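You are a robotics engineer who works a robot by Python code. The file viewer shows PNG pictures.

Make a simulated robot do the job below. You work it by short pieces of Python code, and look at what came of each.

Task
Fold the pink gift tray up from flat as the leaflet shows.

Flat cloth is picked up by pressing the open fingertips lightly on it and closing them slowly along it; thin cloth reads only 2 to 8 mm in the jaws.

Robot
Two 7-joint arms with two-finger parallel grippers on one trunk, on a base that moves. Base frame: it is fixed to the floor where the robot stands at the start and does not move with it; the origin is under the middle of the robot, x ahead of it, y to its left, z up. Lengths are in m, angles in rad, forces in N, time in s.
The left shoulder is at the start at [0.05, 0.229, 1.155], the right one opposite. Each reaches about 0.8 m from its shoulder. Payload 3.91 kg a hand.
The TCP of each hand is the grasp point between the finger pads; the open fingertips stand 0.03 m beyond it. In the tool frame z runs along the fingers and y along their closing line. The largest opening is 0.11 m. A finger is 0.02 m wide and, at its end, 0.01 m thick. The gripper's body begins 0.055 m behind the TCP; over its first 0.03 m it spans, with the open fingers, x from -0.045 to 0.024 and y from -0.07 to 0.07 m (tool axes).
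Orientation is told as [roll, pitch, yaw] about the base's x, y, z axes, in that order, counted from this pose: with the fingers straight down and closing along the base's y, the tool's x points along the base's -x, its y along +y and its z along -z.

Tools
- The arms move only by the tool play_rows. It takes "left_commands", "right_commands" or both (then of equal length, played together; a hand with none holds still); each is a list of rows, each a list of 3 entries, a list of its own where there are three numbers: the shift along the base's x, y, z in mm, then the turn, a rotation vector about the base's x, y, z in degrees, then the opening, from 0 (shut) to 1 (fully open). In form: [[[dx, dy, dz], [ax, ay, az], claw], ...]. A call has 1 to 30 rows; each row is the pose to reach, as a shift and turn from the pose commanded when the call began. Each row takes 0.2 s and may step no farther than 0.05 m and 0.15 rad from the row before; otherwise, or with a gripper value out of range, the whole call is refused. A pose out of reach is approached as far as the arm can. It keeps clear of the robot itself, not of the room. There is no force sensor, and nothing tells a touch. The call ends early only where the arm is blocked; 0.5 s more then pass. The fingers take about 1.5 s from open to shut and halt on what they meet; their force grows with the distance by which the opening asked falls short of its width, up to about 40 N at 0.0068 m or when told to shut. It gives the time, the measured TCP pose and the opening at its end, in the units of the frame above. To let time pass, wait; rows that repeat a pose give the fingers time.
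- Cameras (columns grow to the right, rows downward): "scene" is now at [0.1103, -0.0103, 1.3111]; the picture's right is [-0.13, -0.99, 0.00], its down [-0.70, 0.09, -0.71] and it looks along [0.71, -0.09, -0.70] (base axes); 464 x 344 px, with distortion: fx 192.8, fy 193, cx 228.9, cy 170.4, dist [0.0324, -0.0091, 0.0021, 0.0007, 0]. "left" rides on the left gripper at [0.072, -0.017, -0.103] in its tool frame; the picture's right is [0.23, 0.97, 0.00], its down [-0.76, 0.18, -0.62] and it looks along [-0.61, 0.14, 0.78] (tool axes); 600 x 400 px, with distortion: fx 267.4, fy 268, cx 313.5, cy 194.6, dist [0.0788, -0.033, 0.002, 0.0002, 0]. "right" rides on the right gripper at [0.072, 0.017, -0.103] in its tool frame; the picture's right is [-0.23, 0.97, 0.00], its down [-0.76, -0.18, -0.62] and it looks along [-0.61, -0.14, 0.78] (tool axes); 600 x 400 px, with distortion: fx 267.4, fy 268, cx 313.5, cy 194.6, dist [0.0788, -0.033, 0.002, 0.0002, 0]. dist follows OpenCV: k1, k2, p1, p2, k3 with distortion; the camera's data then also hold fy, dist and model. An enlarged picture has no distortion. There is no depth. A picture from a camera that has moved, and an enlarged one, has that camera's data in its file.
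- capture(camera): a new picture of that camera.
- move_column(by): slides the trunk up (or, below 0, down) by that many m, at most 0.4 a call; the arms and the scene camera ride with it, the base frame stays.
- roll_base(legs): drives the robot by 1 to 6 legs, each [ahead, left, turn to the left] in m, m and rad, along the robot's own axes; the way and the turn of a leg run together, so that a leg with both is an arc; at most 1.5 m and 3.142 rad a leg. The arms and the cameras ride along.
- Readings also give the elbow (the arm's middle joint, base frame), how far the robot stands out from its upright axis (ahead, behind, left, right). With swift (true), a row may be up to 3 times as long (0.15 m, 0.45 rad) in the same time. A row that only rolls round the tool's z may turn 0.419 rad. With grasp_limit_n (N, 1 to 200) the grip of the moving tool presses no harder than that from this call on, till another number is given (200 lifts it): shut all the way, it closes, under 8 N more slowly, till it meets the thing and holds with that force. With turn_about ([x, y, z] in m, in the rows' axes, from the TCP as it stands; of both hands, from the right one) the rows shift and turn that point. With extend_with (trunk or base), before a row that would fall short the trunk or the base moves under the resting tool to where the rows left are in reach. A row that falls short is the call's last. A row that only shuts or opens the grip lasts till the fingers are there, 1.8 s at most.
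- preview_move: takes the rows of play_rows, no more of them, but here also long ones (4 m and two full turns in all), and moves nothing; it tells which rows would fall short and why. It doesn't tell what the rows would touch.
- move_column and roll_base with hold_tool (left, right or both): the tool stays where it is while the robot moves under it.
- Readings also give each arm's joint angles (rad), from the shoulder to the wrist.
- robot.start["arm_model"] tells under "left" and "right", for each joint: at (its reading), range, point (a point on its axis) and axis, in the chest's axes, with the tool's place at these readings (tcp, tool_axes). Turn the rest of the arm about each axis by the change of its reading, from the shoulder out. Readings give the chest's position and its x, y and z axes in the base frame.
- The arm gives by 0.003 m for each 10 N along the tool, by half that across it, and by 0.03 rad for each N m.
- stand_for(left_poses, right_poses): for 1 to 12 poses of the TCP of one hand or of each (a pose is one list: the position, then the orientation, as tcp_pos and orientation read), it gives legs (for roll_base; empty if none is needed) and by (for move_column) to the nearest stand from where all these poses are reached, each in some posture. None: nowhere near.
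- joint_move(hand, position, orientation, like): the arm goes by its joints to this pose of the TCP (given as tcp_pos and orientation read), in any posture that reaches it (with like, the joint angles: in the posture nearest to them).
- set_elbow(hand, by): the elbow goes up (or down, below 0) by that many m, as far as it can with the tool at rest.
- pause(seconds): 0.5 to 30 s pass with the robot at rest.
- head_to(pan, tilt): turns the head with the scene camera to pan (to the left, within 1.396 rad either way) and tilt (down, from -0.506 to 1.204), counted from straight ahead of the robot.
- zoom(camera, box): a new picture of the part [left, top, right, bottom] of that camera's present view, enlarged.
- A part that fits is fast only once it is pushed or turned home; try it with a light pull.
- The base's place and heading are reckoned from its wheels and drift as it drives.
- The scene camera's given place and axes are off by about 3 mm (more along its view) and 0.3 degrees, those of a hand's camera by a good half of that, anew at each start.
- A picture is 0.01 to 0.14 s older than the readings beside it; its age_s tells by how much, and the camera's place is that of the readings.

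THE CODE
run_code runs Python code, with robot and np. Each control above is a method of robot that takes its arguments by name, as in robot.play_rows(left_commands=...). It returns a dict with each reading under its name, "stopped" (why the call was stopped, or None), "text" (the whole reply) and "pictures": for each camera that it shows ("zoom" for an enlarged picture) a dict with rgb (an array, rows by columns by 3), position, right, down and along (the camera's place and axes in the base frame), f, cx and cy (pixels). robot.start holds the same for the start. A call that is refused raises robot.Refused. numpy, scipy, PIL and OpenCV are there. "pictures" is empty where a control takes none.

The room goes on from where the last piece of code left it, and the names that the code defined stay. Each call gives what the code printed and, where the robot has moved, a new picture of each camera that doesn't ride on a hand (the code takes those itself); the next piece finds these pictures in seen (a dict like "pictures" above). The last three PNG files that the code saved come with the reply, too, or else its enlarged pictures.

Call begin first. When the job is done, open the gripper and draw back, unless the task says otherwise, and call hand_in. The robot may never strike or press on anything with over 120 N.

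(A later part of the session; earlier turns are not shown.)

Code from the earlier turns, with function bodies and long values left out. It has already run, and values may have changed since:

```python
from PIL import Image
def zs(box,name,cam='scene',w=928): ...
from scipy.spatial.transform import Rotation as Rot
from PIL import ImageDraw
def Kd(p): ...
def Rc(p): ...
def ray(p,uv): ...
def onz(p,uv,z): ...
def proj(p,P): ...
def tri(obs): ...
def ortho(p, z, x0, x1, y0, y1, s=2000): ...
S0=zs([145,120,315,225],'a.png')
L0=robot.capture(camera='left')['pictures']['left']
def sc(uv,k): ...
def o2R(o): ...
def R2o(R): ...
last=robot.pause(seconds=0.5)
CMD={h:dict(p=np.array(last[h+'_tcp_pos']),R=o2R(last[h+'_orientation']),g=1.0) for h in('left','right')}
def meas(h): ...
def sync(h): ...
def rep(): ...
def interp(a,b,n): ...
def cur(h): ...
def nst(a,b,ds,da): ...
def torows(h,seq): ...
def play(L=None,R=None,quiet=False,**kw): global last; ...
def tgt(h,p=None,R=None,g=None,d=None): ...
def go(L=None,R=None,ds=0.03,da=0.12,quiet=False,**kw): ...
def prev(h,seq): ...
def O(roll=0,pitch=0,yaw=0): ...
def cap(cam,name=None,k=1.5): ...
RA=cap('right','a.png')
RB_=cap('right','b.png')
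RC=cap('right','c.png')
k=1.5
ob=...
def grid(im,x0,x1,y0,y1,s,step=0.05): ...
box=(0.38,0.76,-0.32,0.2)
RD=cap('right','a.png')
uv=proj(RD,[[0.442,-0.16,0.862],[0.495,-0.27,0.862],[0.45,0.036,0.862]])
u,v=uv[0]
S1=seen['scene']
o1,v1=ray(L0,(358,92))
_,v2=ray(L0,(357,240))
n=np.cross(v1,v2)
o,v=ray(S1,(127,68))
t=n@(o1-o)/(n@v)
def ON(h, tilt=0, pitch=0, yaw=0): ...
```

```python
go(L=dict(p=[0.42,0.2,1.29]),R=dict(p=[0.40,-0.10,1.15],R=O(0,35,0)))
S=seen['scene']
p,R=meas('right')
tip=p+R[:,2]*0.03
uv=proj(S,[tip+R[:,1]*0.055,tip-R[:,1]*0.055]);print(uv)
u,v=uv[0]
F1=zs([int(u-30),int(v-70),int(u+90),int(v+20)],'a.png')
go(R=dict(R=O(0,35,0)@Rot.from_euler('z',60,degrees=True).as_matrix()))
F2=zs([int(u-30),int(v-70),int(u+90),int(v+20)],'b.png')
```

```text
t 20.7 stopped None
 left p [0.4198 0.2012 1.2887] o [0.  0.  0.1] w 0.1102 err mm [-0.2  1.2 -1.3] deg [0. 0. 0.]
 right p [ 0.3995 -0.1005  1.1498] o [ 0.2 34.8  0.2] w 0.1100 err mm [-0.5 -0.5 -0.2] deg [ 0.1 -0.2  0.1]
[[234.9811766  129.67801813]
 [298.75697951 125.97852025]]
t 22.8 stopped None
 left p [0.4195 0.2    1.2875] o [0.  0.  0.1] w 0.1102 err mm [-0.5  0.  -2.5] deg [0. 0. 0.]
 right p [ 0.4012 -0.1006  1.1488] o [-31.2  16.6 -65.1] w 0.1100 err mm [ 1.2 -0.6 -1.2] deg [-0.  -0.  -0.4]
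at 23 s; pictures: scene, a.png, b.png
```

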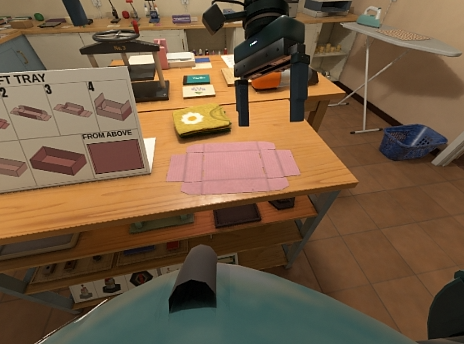

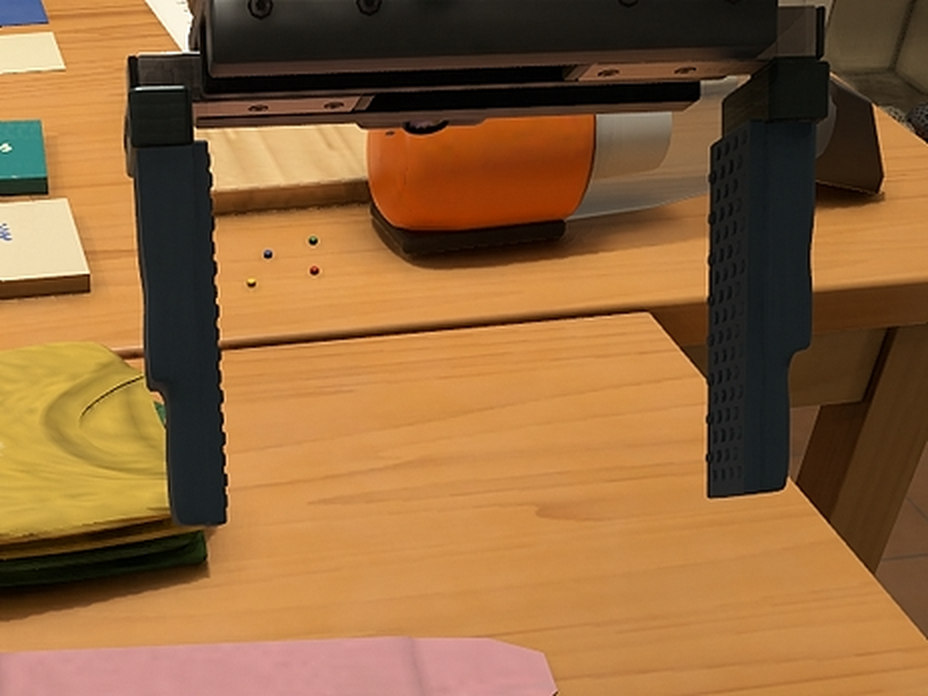

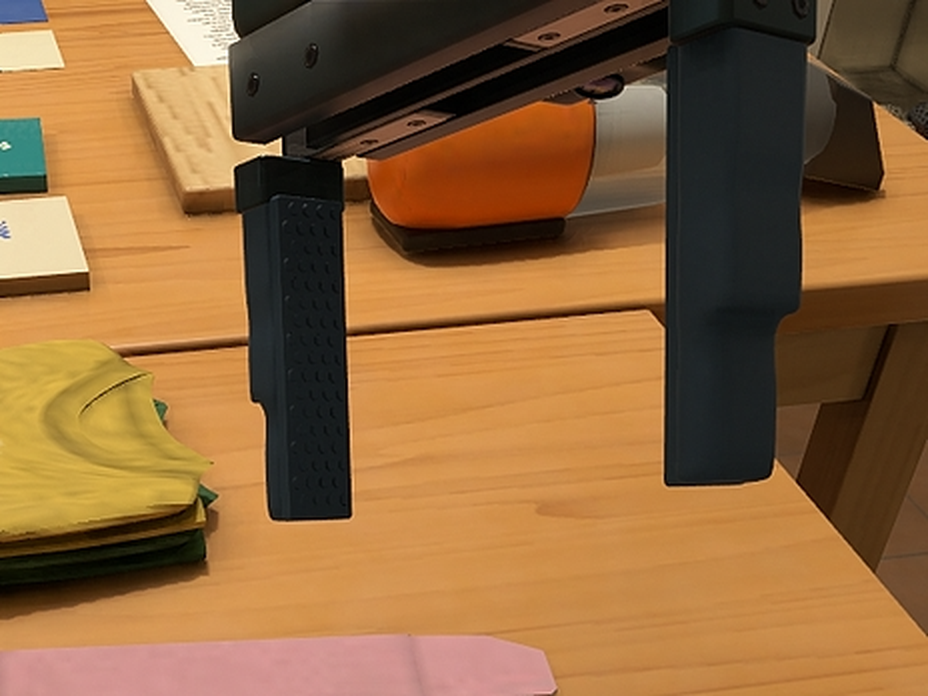

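```python
go(R=dict(p=[0.53,-0.33,0.98],R=ON('right',0),g=0.3))
go(R=dict(p=[0.53,-0.33,0.903]),ds=0.015)
for z in np.arange(0.900,0.8855,-0.0015):
    go(R=dict(p=[0.53,-0.33,z]),quiet=True)
    p,R=meas('right');print('%.4f'%z,p,((p-CMD['right']['p'])*1000).round(1),np.degrees(last['right_orientation']).round(1),last['stopped'])
    if p[2]-z>0.0035 or last['stopped']: break
go(R=dict(p=[0.53,-0.33,0.90]))
```

```text
t 25.6 stopped None
 left p [0.4194 0.2003 1.2875] o [0.  0.  0.1] w 0.1102 err mm [-0.6  0.3 -2.5] deg [0. 0. 0.]
 right p [ 0.5297 -0.3293  0.9799] o [ -0.3   0.3 -90.1] w 0.0333 err mm [-0.3  0.7 -0.1] deg [ 0.3  0.3 -0.1]
t 27.3 stopped None
 left p [0.4194 0.2002 1.2875] o [0.  0.  0.1] w 0.1102 err mm [-0.6  0.2 -2.5] deg [0. 0. 0.]
 right p [ 0.5317 -0.33    0.9032] o [ -0.3   0.3 -90. ] w 0.0333 err mm [1.7 0.  0.2] deg [ 0.3  0.3 -0. ]
0.9000 [ 0.5306 -0.3296  0.9015] [0.6 0.4 1.5] [ -0.3   0.3 -90. ] None
0.8985 [ 0.5312 -0.3302  0.8984] [ 1.2 -0.2 -0.1] [ -0.2   0.3 -90. ] None
0.8970 [ 0.532  -0.3297  0.896 ] [ 2.   0.3 -1. ] [ -0.2   0.3 -90. ] None
0.8955 [ 0.5301 -0.3301  0.8949] [ 0.1 -0.1 -0.6] [ -0.2   0.3 -90. ] None
0.8940 [ 0.5296 -0.3299  0.8948] [-0.4  0.1  0.8] [ -0.2   0.3 -90. ] None
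0.8925 [ 0.5311 -0.3302  0.8931] [ 1.1 -0.2  0.6] [ -0.2   0.3 -90. ] None
0.8910 [ 0.5302 -0.3306  0.8912] [ 0.2 -0.6  0.2] [ -0.2   0.3 -90. ] None
0.8895 [ 0.5291 -0.3298  0.8898] [-0.9  0.2  0.3] [ -0.2   0.3 -90. ] None
0.8880 [ 0.5291 -0.3297  0.8897] [-0.9  0.3  1.7] [  0.    0.1 -90. ] None
0.8865 [ 0.5291 -0.3297  0.8897] [-0.9  0.3  3.2] [  0.    0.1 -89.9] None
t 33.2 stopped None
 left p [0.4186 0.1996 1.2879] o [0.  0.  0.1] w 0.1102 err mm [-1.4 -0.4 -2.1] deg [0. 0. 0.]
 right p [ 0.5296 -0.3302  0.9002] o [  0.    0.2 -89.9] w 0.0334 err mm [-0.4 -0.2  0.2] deg [0.2 0.  0.1]
at 33 s; pictures: scene
```

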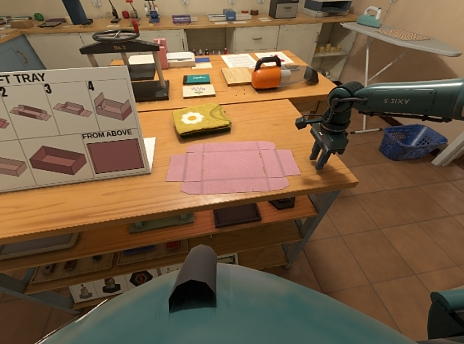

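```python
ZT=0.8597
def top(p,name,box=(0.38,0.76,-0.42,0.12),z=ZT+0.002,s=1800,g=True):
    im=ortho(p,z,*box,s=s)
    (grid(im,*box,s) if g else Image.fromarray(im)).save(name)
go(R=dict(d=[0,0,0.05],g=0.8))
go(R=dict(p=[0.564,-0.066,0.93],R=ON('right',0,yaw=-2.1)))
go(R=dict(p=[0.564,-0.066,0.897]),ds=0.012)
for z in np.arange(0.893,0.886,-0.0015):
    go(R=dict(p=[0.564,-0.066,z]),quiet=True)
    p,R=meas('right');print('%.4f'%z,p,((p-CMD['right']['p'])*1000).round(1))
    if p[2]-z>0.002: break
go(R=dict(d=[0.004,-0.03,0]),ds=0.008)
cap('right','a.png');
```

```text
t 34.1 stopped None
 left p [0.4199 0.2    1.2865] o [0.  0.  0.1] w 0.1102 err mm [-0.1  0.  -3.5] deg [0. 0. 0.]
 right p [ 0.5301 -0.3301  0.9511] o [  0.1   0.2 -89.9] w 0.0835 err mm [ 0.1 -0.1  1.1] deg [ 0.2 -0.1  0.1]
t 36.3 stopped None
 left p [0.4198 0.1997 1.2868] o [0.1 0.  0.1] w 0.1102 err mm [-0.2 -0.3 -3.2] deg [0.1 0.  0. ]
 right p [ 0.5631 -0.0644  0.9277] o [  0.1  -0.2 -92. ] w 0.0882 err mm [-0.9  1.6 -2.3] deg [-0.2 -0.1  0.1]
t 37.2 stopped None
 left p [0.42   0.1999 1.2868] o [0.  0.  0.1] w 0.1102 err mm [ 0.  -0.1 -3.2] deg [0. 0. 0.]
 right p [ 0.5627 -0.0666  0.8959] o [  0.2  -0.1 -91.8] w 0.0882 err mm [-1.3 -0.6 -1.1] deg [-0.1 -0.2  0.3]
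0.8930 [ 0.5627 -0.0674  0.892 ] [-1.3 -1.4 -1. ]
0.8915 [ 0.5634 -0.0672  0.8915] [-0.6 -1.2 -0. ]
0.8900 [ 0.5639 -0.0672  0.8914] [-0.1 -1.2  1.4]
0.8885 [ 0.5639 -0.0672  0.8913] [-0.1 -1.2  2.8]
t 40.7 stopped None
 left p [0.4178 0.2009 1.2883] o [0.  0.  0.1] w 0.1102 err mm [-2.2  0.9 -1.7] deg [0. 0. 0.]
 right p [ 0.569  -0.0954  0.8915] o [ -0.1   0.3 -92. ] w 0.0883 err mm [1.  0.6 3. ] deg [0.3 0.  0.1]
at 41 s; pictures: scene, a.png
```

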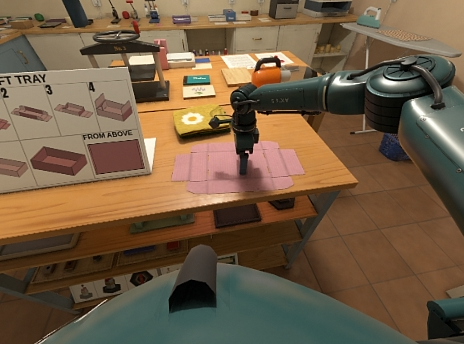

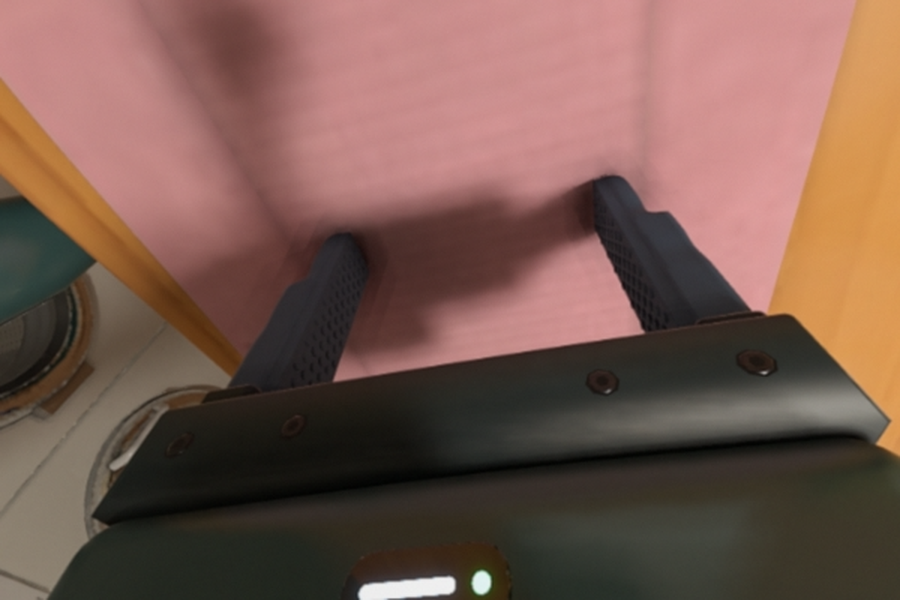

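```python
def sview(name='a.png',box=[140,110,340,235],**kw):
    p=robot.zoom(camera='scene',box=box)['pictures']['zoom']; top(p,name,**kw); return p
S=sview('a.png'); top(S0,'b.png')
```

```text
at 41 s; pictures: a.png, b.png
```

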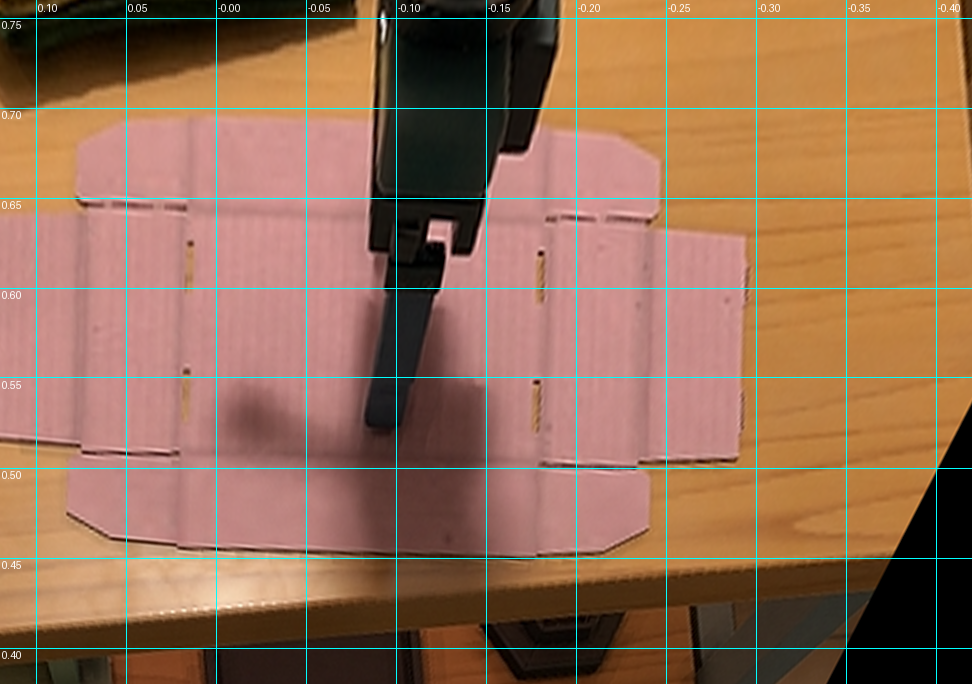

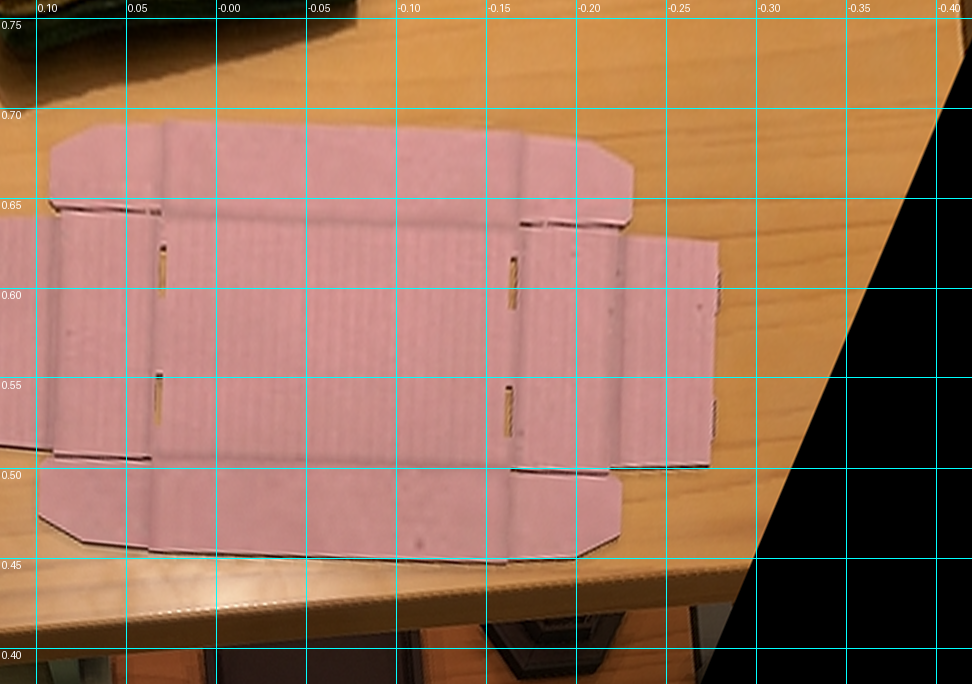

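```python
go(R=dict(d=[0.004,-0.04,0]),ds=0.003)
S=sview('a.png')
```

```text
t 44.0 stopped None
 left p [0.4176 0.201  1.2884] o [ 0.  -0.1  0.1] w 0.1102 err mm [-2.4  1.  -1.6] deg [ 0.  -0.1 -0. ]
 right p [ 0.5724 -0.1341  0.8918] o [ -0.1   0.2 -92. ] w 0.0881 err mm [0.4 1.9 3.3] deg [0.2 0.1 0.1]
at 44 s; pictures: scene, a.png
```

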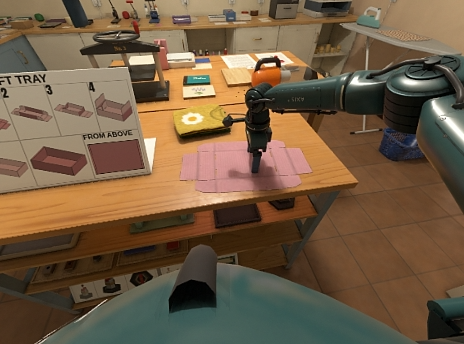

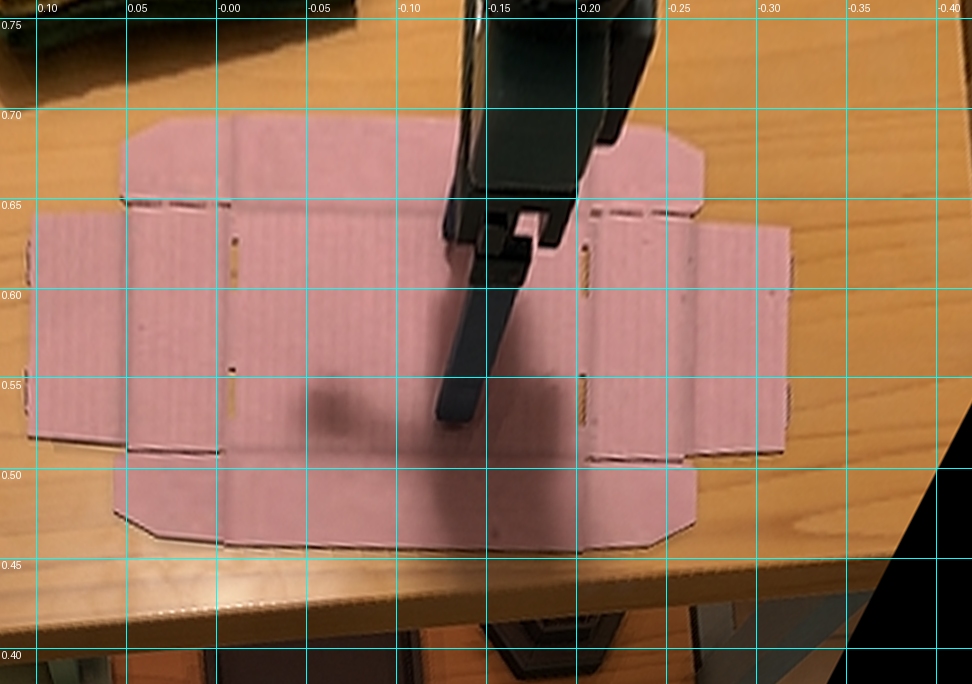

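```python
go(R=dict(d=[0,0,0.015]),quiet=True)
go(R=dict(p=[0.574,-0.09,0.9035]),quiet=True)
go(R=dict(p=[0.574,-0.09,0.8885]),ds=0.005,quiet=True)
go(R=dict(d=[0.008,-0.085,0],R=ON('right',0,yaw=0)),ds=0.005)
go(R=dict(d=[0,0,0.015]),quiet=True)
go(R=dict(p=[0.50,-0.30,1.03]))
S=sview('a.png')
print(robot.stand_for(left_poses=[[0.58,-0.14,0.89]+list(R2o(ON('left',30))),[0.70,-0.1,0.89]+list(R2o(ON('left',0)))],right_poses=[[0.70,-0.2,0.89]+list(R2o(ON('right',0)))])['text'])
```

```text
t 50.4 stopped None
 left p [0.4191 0.2015 1.2879] o [0.  0.  0.1] w 0.1102 err mm [-0.9  1.5 -2.1] deg [0. 0. 0.]
 right p [ 0.5811 -0.1741  0.8913] o [ -0.1   0.2 -90.2] w 0.0881 err mm [-0.9  0.9  2.8] deg [ 0.2  0.1 -0.2]
t 52.9 stopped None
 left p [0.4198 0.1997 1.2884] o [0.  0.  0.1] w 0.1102 err mm [-0.2 -0.3 -1.6] deg [0. 0. 0.]
 right p [ 0.4979 -0.2972  1.0295] o [  0.1   0.3 -89.8] w 0.0881 err mm [-2.1  2.8 -0.5] deg [ 0.3 -0.1  0.2]
legs: [[0.15, -0.3, 0.0], [0.0, 0.0, 0.262]]
by: -0.1
at 53 s; pictures: scene, a.png
```

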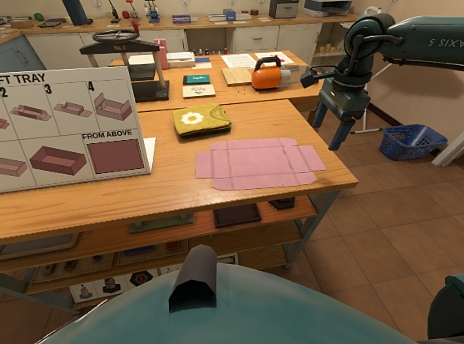

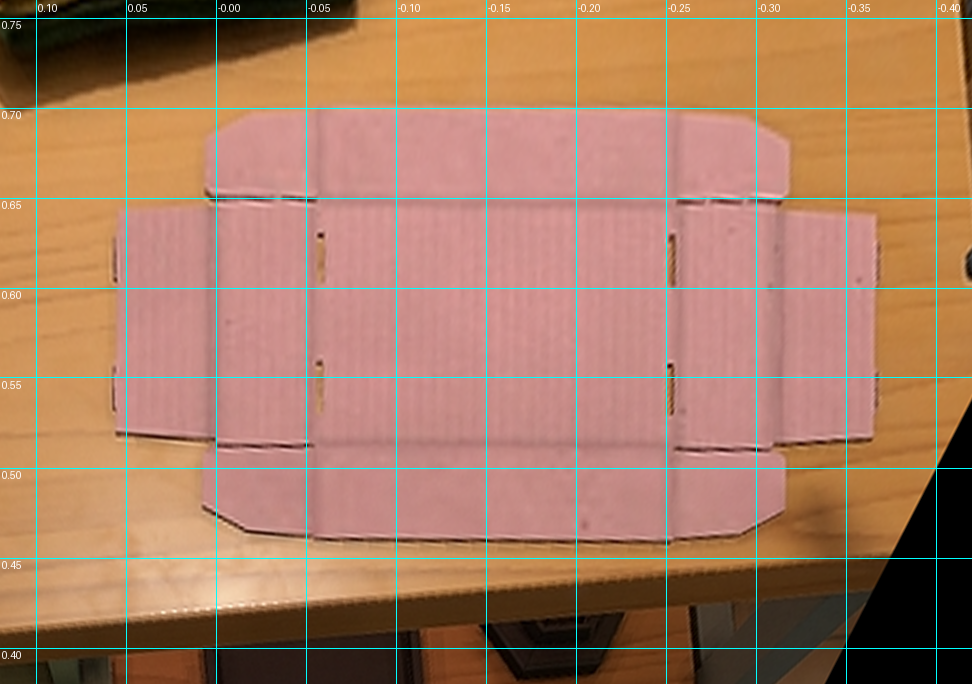

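```python
go(R=dict(p=[0.33,-0.22,1.05],R=O(0,0,-170)))
P1=cap('right','a.png')
go(R=dict(p=[0.30,-0.08,1.05]))
P2=cap('right','b.png')
print(last['text'])
```

```text
t 55.8 stopped None
 left p [0.4199 0.1997 1.2882] o [0.  0.  0.1] w 0.1102 err mm [-0.1 -0.3 -1.8] deg [0. 0. 0.]
 right p [ 0.3287 -0.2197  1.0484] o [ 0.000e+00  1.000e-01 -1.703e+02] w 0.0881 err mm [-1.3  0.3 -1.6] deg [ 0.  -0.1 -0.3]
t 57.4 stopped None
 left p [0.42   0.2005 1.2874] o [0.1 0.  0.1] w 0.1102 err mm [ 0.   0.5 -2.6] deg [0.1 0.  0. ]
 right p [ 0.302  -0.08    1.0501] o [ 0.000e+00  1.000e-01 -1.701e+02] w 0.0881 err mm [ 2.  -0.   0.1] deg [ 0.  -0.1 -0.1]
t: 57.4
left_tcp_pos: [0.42, 0.2005, 1.2874]
left_orientation: [0.001, 0.0, 0.001]
left_grip_width: 0.1102
left_joint angles: [2.499, 0.602, -1.906, 1.408, -0.862, 1.913, -2.342]
left_elbow: [0.214, 0.3874, 1.3627]
right_tcp_pos: [0.302, -0.08, 1.0501]
right_orientation: [0.0, 0.001, -2.968]
right_grip_width: 0.0881
right_joint angles: [2.313, 0.494, -1.981, 2.229, -1.044, 1.199, 1.325]
right_elbow: [0.2622, -0.3605, 1.3366]
right joints allow a turn about the tool's z of: [2.443, -4.538]
trunk travel left (down, up): [-0.375, 0.128]
robot x, y, heading: [0.0048, 0.0016, 0.001]
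stands out: [0.468, 0.295, 0.46, 0.426]
chest position: [0.0005, -0.0005, 1.1555]
chest axes: [[1.0, -0.0001, 0.0], [0.0001, 1.0, 0.0003], [0.0, -0.0003, 1.0]]
head pan, tilt: [-0.099, 0.799]
at 57 s; pictures: scene, a.png, b.png
```

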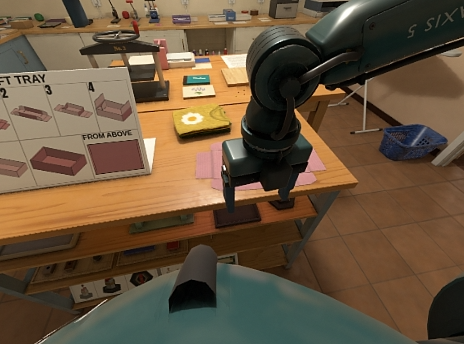

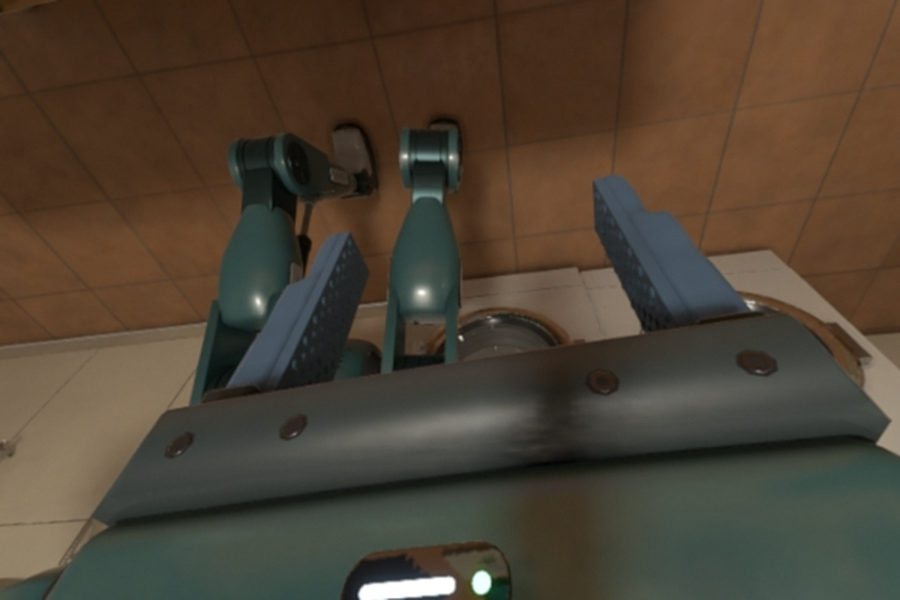

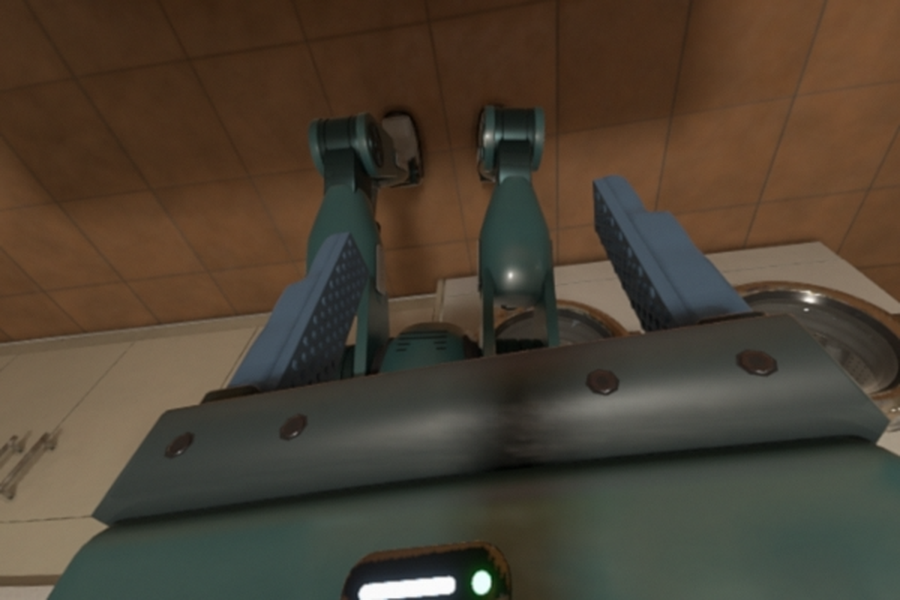

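```python
print('knee R',tri([(P1,sc((430,130),1.5)),(P2,sc((513,108),1.5))]))
print('knee L',tri([(P1,sc((262,138),1.5)),(P2,sc((345,117),1.5))]))
print('toe L',tri([(P1,sc((347,124),1.5)),(P2,sc((398,112),1.5))]))
print('shelf corner',onz(P1,sc((20,10),1.5),0.2))
```

```text
knee R (array([ 0.19362031, -0.14242165,  0.4439298 ]), [0.001484338361680644, 0.0014843383616806331])
knee L (array([0.20415372, 0.1241538 , 0.48045304]), [0.001023228961242329, 0.0010232289612423283])
toe L (array([0.09653783, 0.12174259, 0.03210451]), [0.0007179459670874401, 0.0007179459670874117])
shelf corner [0.37860239 0.63459175 0.2       ]
at 57 s; pictures: none, as the robot has not moved
```

```python
go(R=dict(p=[0.36,-0.2,1.08],R=ON('right',0)),quiet=True)
last=robot.roll_base(legs=[[0.12,-0.155,0]]); print(last['text'])
sync('left');sync('right')
last=robot.head_to(pan=0.0,tilt=0.93)
go(L=dict(p=[0.52,-0.02,1.08],R=ON('left',0)),R=dict(p=[0.52,-0.33,1.08]))
print(last['text'])
```

```text
t: 62.8
left_tcp_pos: [0.5415, 0.044, 1.2871]
left_orientation: [0.001, 0.0, 0.005]
left_grip_width: 0.1102
left_joint angles: [2.499, 0.604, -1.906, 1.41, -0.862, 1.911, -2.342]
left_elbow: [0.336, 0.2311, 1.3652]
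right_tcp_pos: [0.4849, -0.3572, 1.0791]
right_orientation: [0.002, 0.004, -1.569]
right_grip_width: 0.0881
right_joint angles: [2.18, 0.929, -1.874, 2.128, -1.168, 1.546, -0.429]
right_elbow: [0.3456, -0.6232, 1.2654]
trunk travel left (down, up): [-0.376, 0.127]
robot x, y, heading: [0.124, -0.1571, 0.003]
stands out: [0.468, 0.295, 0.46, 0.531]
chest position: [0.1235, -0.1584, 1.1558]
chest axes: [[1.0, 0.0044, -0.0001], [-0.0044, 1.0, 0.0002], [0.0001, -0.0002, 1.0]]
head pan, tilt: [-0.099, 0.799]
t 67.2 stopped None
 left p [ 0.52   -0.019   1.0803] o [-0.1  0.1 89.8] w 0.1102 err mm [0.  1.  0.3] deg [-0.1 -0.1 -0.2]
 right p [ 0.52   -0.3302  1.0791] o [  0.1   0.3 -89.8] w 0.0881 err mm [ 0.  -0.2 -0.9] deg [0.1 0.  0.1]
t: 67.2
left_tcp_pos: [0.52, -0.019, 1.0803]
left_orientation: [-0.001, 0.001, 1.568]
left_grip_width: 0.1102
left_joint angles: [2.407, 0.564, -2.201, 1.941, -0.948, 1.269, -0.524]
left_elbow: [0.3624, 0.2227, 1.3474]
right_tcp_pos: [0.52, -0.3302, 1.0791]
right_orientation: [0.002, 0.006, -1.568]
right_grip_width: 0.0881
right_joint angles: [2.128, 0.794, -1.861, 1.981, -1.171, 1.525, -0.447]
right_elbow: [0.3753, -0.5947, 1.2715]
left joints allow a turn about the tool's z of: [2.618, -3.665]
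right joints allow a turn about the tool's z of: [3.665, -2.618]
trunk travel left (down, up): [-0.376, 0.127]
robot x, y, heading: [0.1242, -0.1574, 0.003]
stands out: [0.468, 0.295, 0.451, 0.502]
chest position: [0.1236, -0.1585, 1.1553]
chest axes: [[1.0, 0.0044, 0.0], [-0.0044, 1.0, 0.0], [0.0, 0.0, 1.0]]
head pan, tilt: [-0.002, 0.929]
at 67 s; pictures: scene
```

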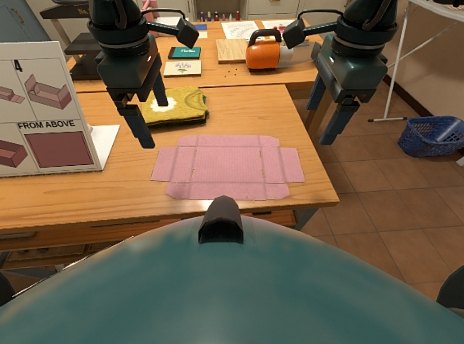

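```python
go(L=dict(p=[0.52,0.04,1.15]),R=dict(p=[0.57,-0.27,1.0],R=ON('right',30),g=1))
RA=cap('right','c.png'); 
box=(0.44,0.72,-0.39,0.08)
top(RA,'a.png',box=box,s=2200)
go(L=dict(p=[0.57,-0.04,1.0],R=ON('left',30),g=1),R=dict(p=[0.52,-0.37,1.12]))
LA=cap('left'); top(LA,'b.png',box=box,s=2200)
```

```text
t 68.8 stopped None
 left p [0.5188 0.0407 1.1519] o [-0.1  0.  89.8] w 0.1102 err mm [-1.2  0.7  1.9] deg [-0.  -0.1 -0.2]
 right p [ 0.5715 -0.2675  0.9997] o [  0.2  30.2 -90.1] w 0.1100 err mm [ 1.5  2.5 -0.3] deg [ 0.2 -0.2 -0.2]
t 70.6 stopped None
 left p [ 0.5698 -0.0399  1.0017] o [ 0.1 29.9 89.9] w 0.1102 err mm [-0.2  0.1  1.7] deg [ 0.1  0.1 -0.2]
 right p [ 0.5217 -0.3699  1.1189] o [  0.3  30.2 -90. ] w 0.1100 err mm [ 1.7  0.1 -1.1] deg [ 0.2 -0.3 -0.1]
at 71 s; pictures: scene, c.png, a.png, b.png
```

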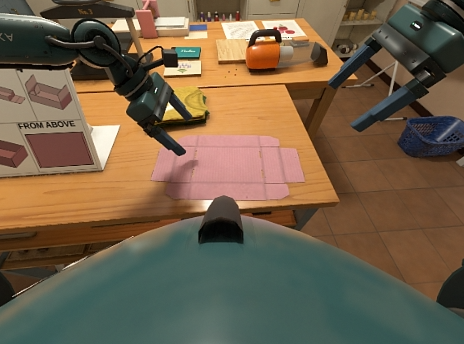

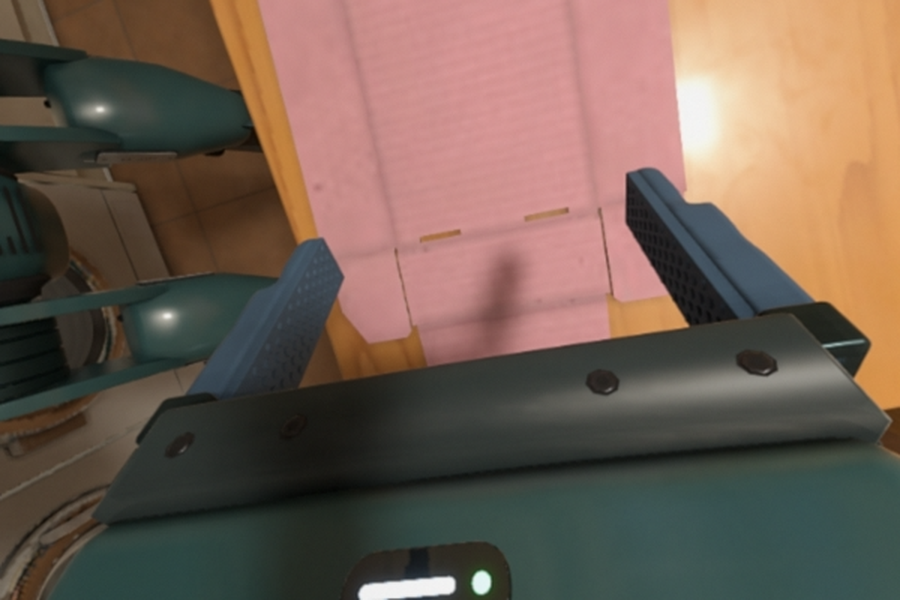

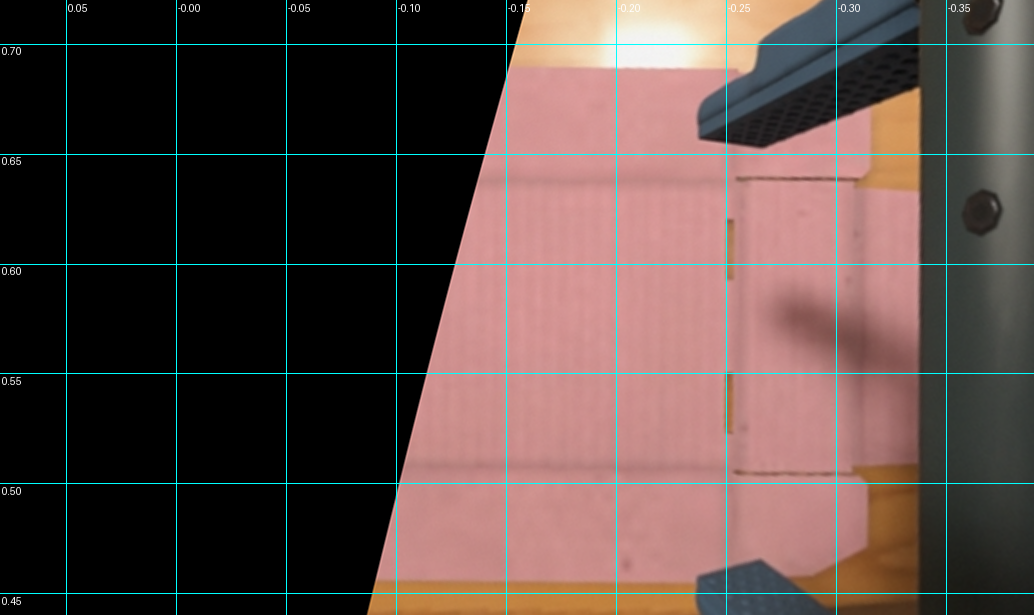

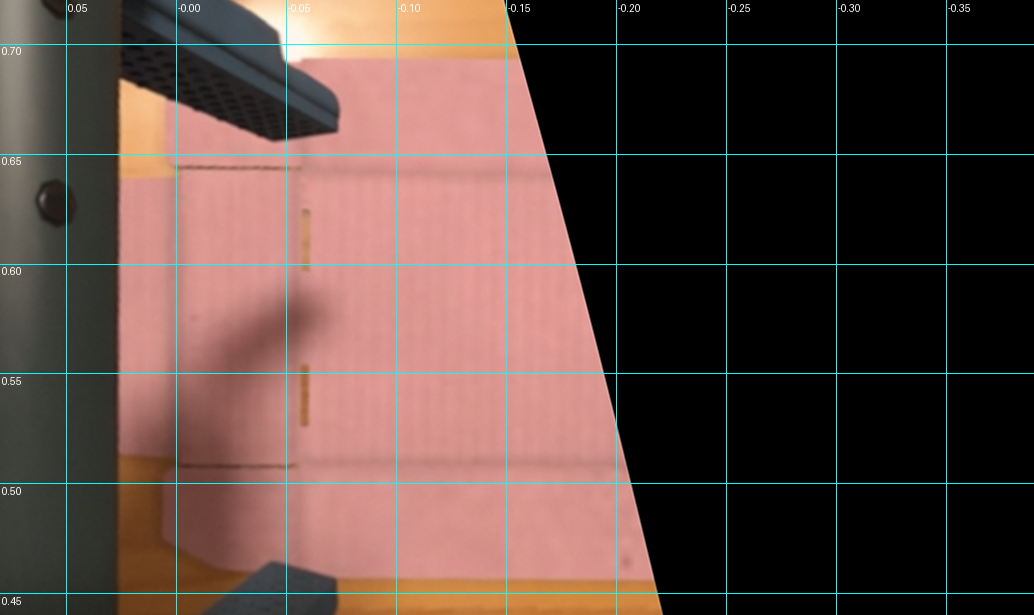

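```python
ZB=ZT+0.0017
def TP(P,R,off):  # TCP so that tool point off is at P
    return np.array(P,float)-R@np.array(off,float)
def PT(h,off):
    p,R=meas(h); return p+R@np.array(off,float)
def OO(h,tilt=0,pitch=0,yaw=0):
    return ON(h,tilt,pitch,yaw)@Rot.from_euler('z',180,degrees=True).as_matrix()
# turn the right hand so its camera is outward (via yaw -180)
go(R=dict(p=[0.52,-0.33,1.05],R=ON('right',0)),L=dict(p=[0.56,0.0,1.03]),quiet=True)
go(R=dict(R=O(0,0,-180)),quiet=True,da=0.14)
go(R=dict(R=OO('right',0,pitch=-2)),quiet=True,da=0.14)
RL=ON('left',45)
go(L=dict(p=TP([0.595,-0.105,ZB+0.02],RL,[-0.01,0,0.03]),R=RL,g=0.45),R=dict(p=[0.508,-0.2,0.97]))
print(last['text'])
cap('right','a.png');cap('left','b.png');
```

```text
t 79.2 stopped None
 left p [ 0.5953 -0.0906  0.9101] o [-0.2 45.  89.9] w 0.0490 err mm [0.3 0.3 0.4] deg [-0.  -0.2  0.1]
 right p [ 0.508  -0.2009  0.9726] o [-1.9  0.2 90.1] w 0.1100 err mm [ 0.  -0.9  2.6] deg [-0.2  0.1  0.1]
t: 79.2
left_tcp_pos: [0.5953, -0.0906, 0.9101]
left_orientation: [-0.004, 0.786, 1.569]
left_grip_width: 0.049
left_joint angles: [1.642, 0.698, -2.023, 1.676, -0.785, 0.623, -1.133]
left_elbow: [0.4221, 0.2591, 1.1623]
right_tcp_pos: [0.508, -0.2009, 0.9726]
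right_orientation: [-0.034, 0.003, 1.572]
right_grip_width: 0.11
right_joint angles: [2.122, 0.286, -2.145, 1.943, -1.203, 1.047, 2.985]
right_elbow: [0.4366, -0.4556, 1.3049]
left joints allow a turn about the tool's z of: [2.094, -4.712]
right joints allow a turn about the tool's z of: [0.349, -5.934]
trunk travel left (down, up): [-0.376, 0.127]
robot x, y, heading: [0.1242, -0.1574, 0.003]
stands out: [0.528, 0.295, 0.487, 0.365]
chest position: [0.1216, -0.1585, 1.1545]
chest axes: [[1.0, 0.0044, 0.0002], [-0.0044, 1.0, 0.0], [-0.0002, 0.0, 1.0]]
head pan, tilt: [-0.002, 0.929]
at 79 s; pictures: scene, a.png, b.png
```

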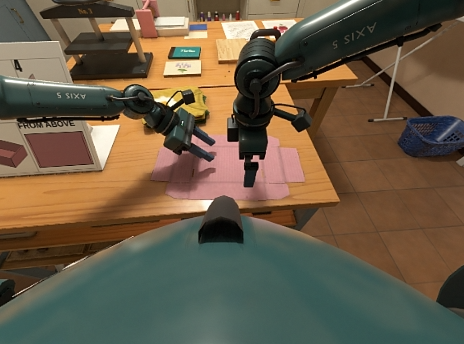

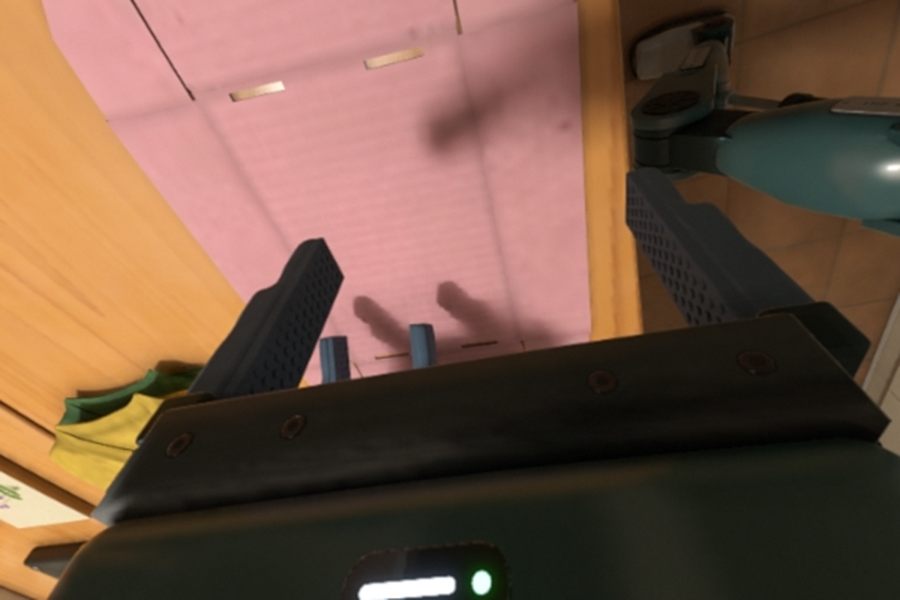

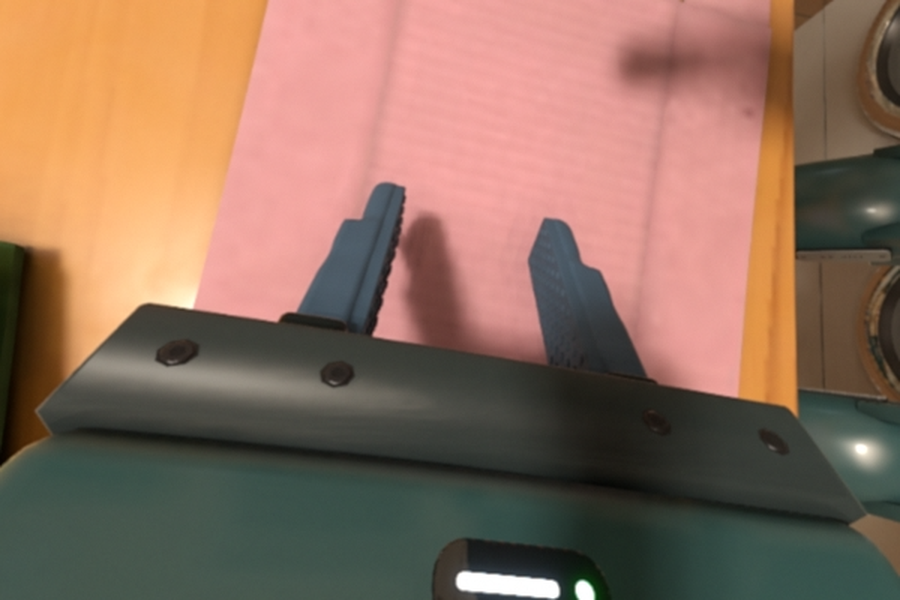

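```python
go(L=dict(p=TP([0.595,-0.105,ZB+0.003],RL,[-0.01,0,0.03])),R=dict(p=[0.507,-0.175,0.91]),ds=0.015)
go(L=dict(p=TP([0.595,-0.105,ZB-0.0035],RL,[-0.01,0,0.03])),ds=0.003)
print(PT('left',[-0.01,0,0.03]))
go(R=dict(p=[0.507,-0.175,0.895]),ds=0.006)
print('pad edge',PT('right',[0,0.055,0.03]),PT('right',[0,-0.055,0.03]), last['right_joint angles'])
p=cap('right','a.png'); top(p,'b.png',box=(0.42,0.6,-0.27,-0.05),s=4000)
```

```text
t 80.6 stopped None
 left p [ 0.594  -0.0915  0.8938] o [ 0.1 44.9 90. ] w 0.0490 err mm [-1.  -0.6  1.1] deg [ 0.1  0.  -0.1]
 right p [ 0.5069 -0.1734  0.9109] o [-1.9  0.2 90.1] w 0.1100 err mm [-0.1  1.6  0.9] deg [-0.2  0.1  0.1]
t 81.6 stopped None
 left p [ 0.5944 -0.0916  0.889 ] o [-0.1 45.1 89.8] w 0.0490 err mm [-0.6 -0.7  2.8] deg [-0.1 -0.1 -0.1]
 right p [ 0.5067 -0.1734  0.9114] o [-1.9  0.1 90.1] w 0.1100 err mm [-0.3  1.6  1.4] deg [-0.1  0.1  0.1]
[ 0.59442033 -0.10578749  0.86073846]
t 82.6 stopped None
 left p [ 0.5946 -0.0918  0.889 ] o [-0.1 45.1 89.8] w 0.0490 err mm [-0.4 -0.9  2.8] deg [-0.1 -0.1 -0.1]
 right p [ 0.5068 -0.1736  0.8961] o [-2.1  0.1 90.1] w 0.1100 err mm [-0.2  1.4  1.1] deg [-0.1 -0.1  0.1]
pad edge [ 0.45291567 -0.17378266  0.86413993] [ 0.56284412 -0.1735325   0.86809907] [2.105, 0.007, -2.388, 1.859, -1.14, 0.728, 3.009]
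at 83 s; pictures: scene, a.png, b.png
```

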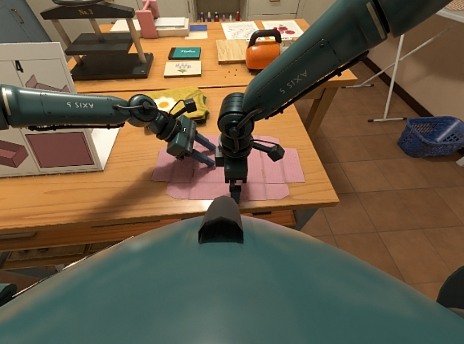

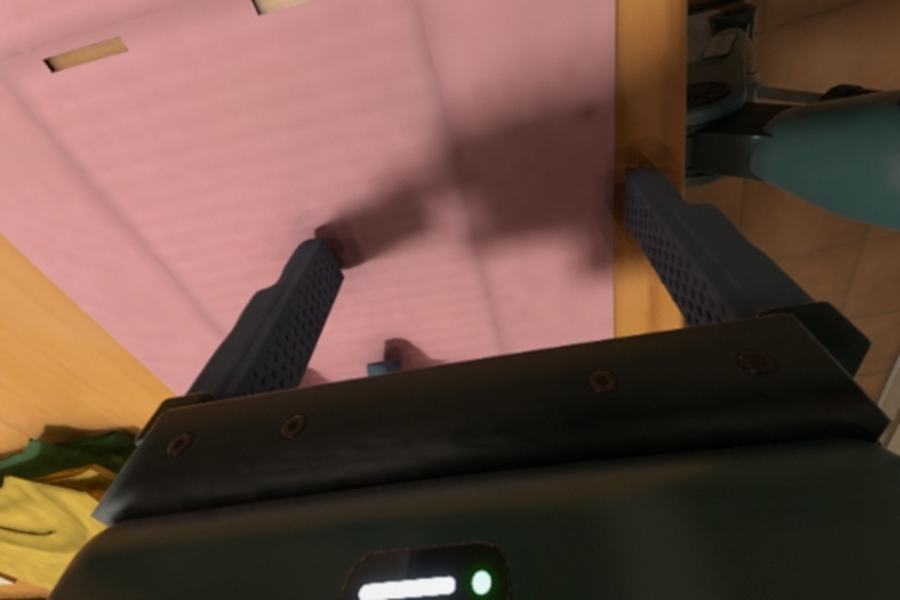

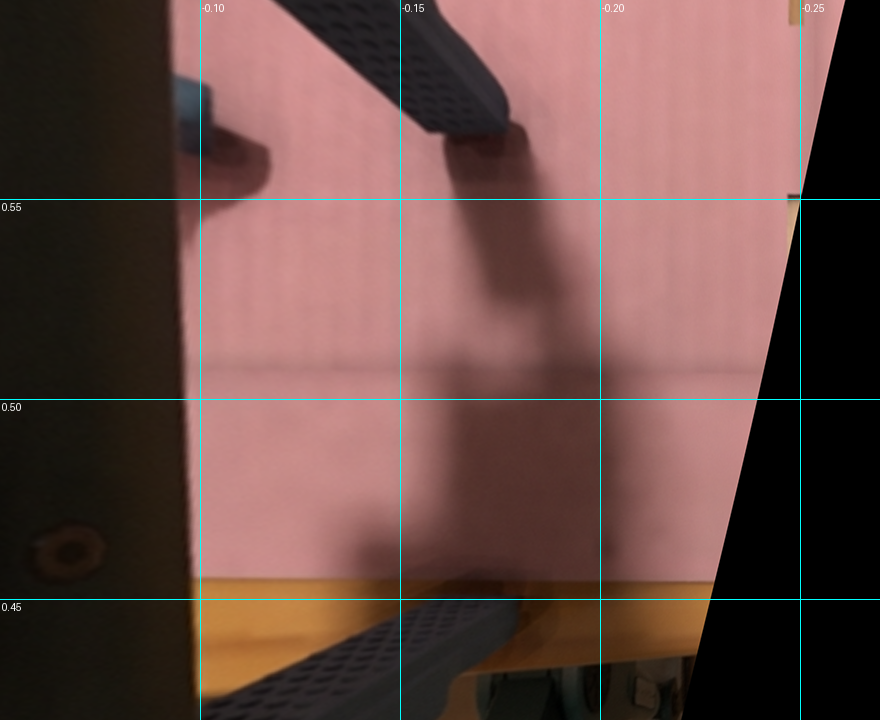

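```python
def hold(h,n,g=None,**kw):
    c=cur(h); s=[(c[0],c[1],c[2] if g is None else g)]*n
    return play(**{'L' if h=='left' else 'R':s},**kw)
go(R=dict(p=[0.507,-0.175,0.8908]),ds=0.003)
print('pad edge',PT('right',[0,0.055,0.03]))
hold('right',5,g=0.82,grasp_limit_n=5)
print('pad edge',PT('right',[0,last['right_grip_width']/2,0.03]))
p=cap('right','a.png');
```

```text
t 83.3 stopped None
 left p [ 0.5946 -0.0918  0.889 ] o [-0.1 45.1 89.8] w 0.0490 err mm [-0.4 -0.9  2.8] deg [-0.1 -0.1 -0.1]
 right p [ 0.507  -0.1734  0.8907] o [-1.9  0.1 90.2] w 0.1099 err mm [ 0.   1.6 -0.1] deg [-0.1  0.1  0.2]
pad edge [ 0.45302038 -0.17365871  0.85890168]
t 86.1 stopped None
 left p [ 0.5966 -0.0917  0.8899] o [-0.5 45.1 89.8] w 0.0488 err mm [ 1.6 -0.8  3.7] deg [-0.1 -0.3  0.1]
 right p [ 0.5033 -0.1739  0.8912] o [-1.6  0.2 90.2] w 0.0902 err mm [-3.7  1.1  0.4] deg [-0.2  0.4  0.2]
pad edge [ 0.4590582  -0.17416674  0.85994937]
at 86 s; pictures: scene, a.png
```

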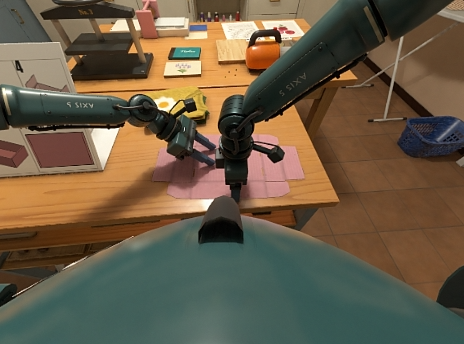

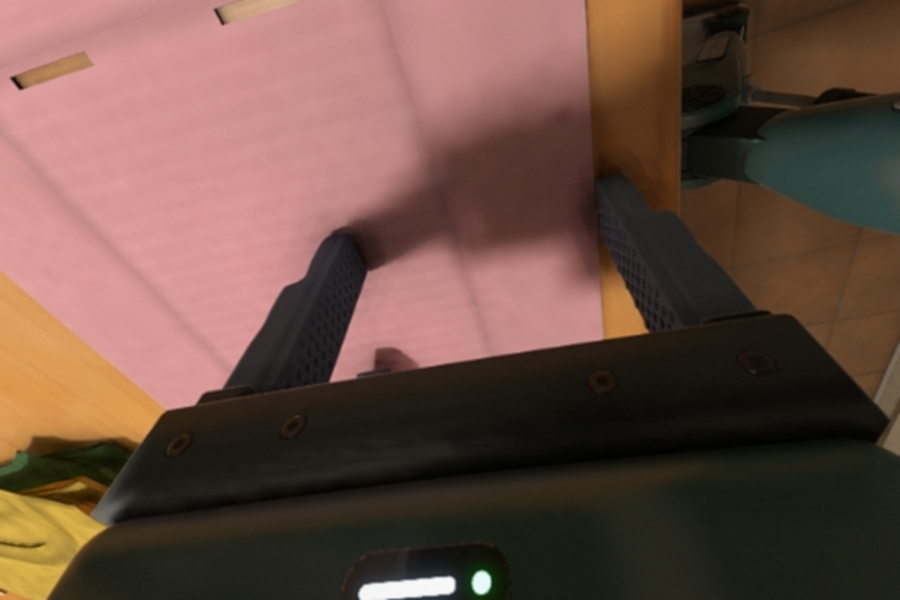

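```python
p0,R0_,g0=cur('right'); Lw=0.052
seq=[(p0+np.array([Lw*(1-np.cos(a))-0.001*a/0.44,0,Lw*np.sin(a)]),R0_,g0) for a in np.radians(np.linspace(3,25,8))]
play(R=seq)
p=cap('right','a.png');cap('left','b.png');
```

```text
t 88.1 stopped None
 left p [ 0.5967 -0.0916  0.8899] o [-0.3 45.3 89.8] w 0.0488 err mm [ 1.7 -0.7  3.7] deg [-0.3 -0.2  0.1]
 right p [ 0.5108 -0.1733  0.9102] o [-2.3  0.2 90. ] w 0.0895 err mm [-0.1  1.7 -2.6] deg [-0.2 -0.3  0. ]
at 88 s; pictures: scene, a.png, b.png
```

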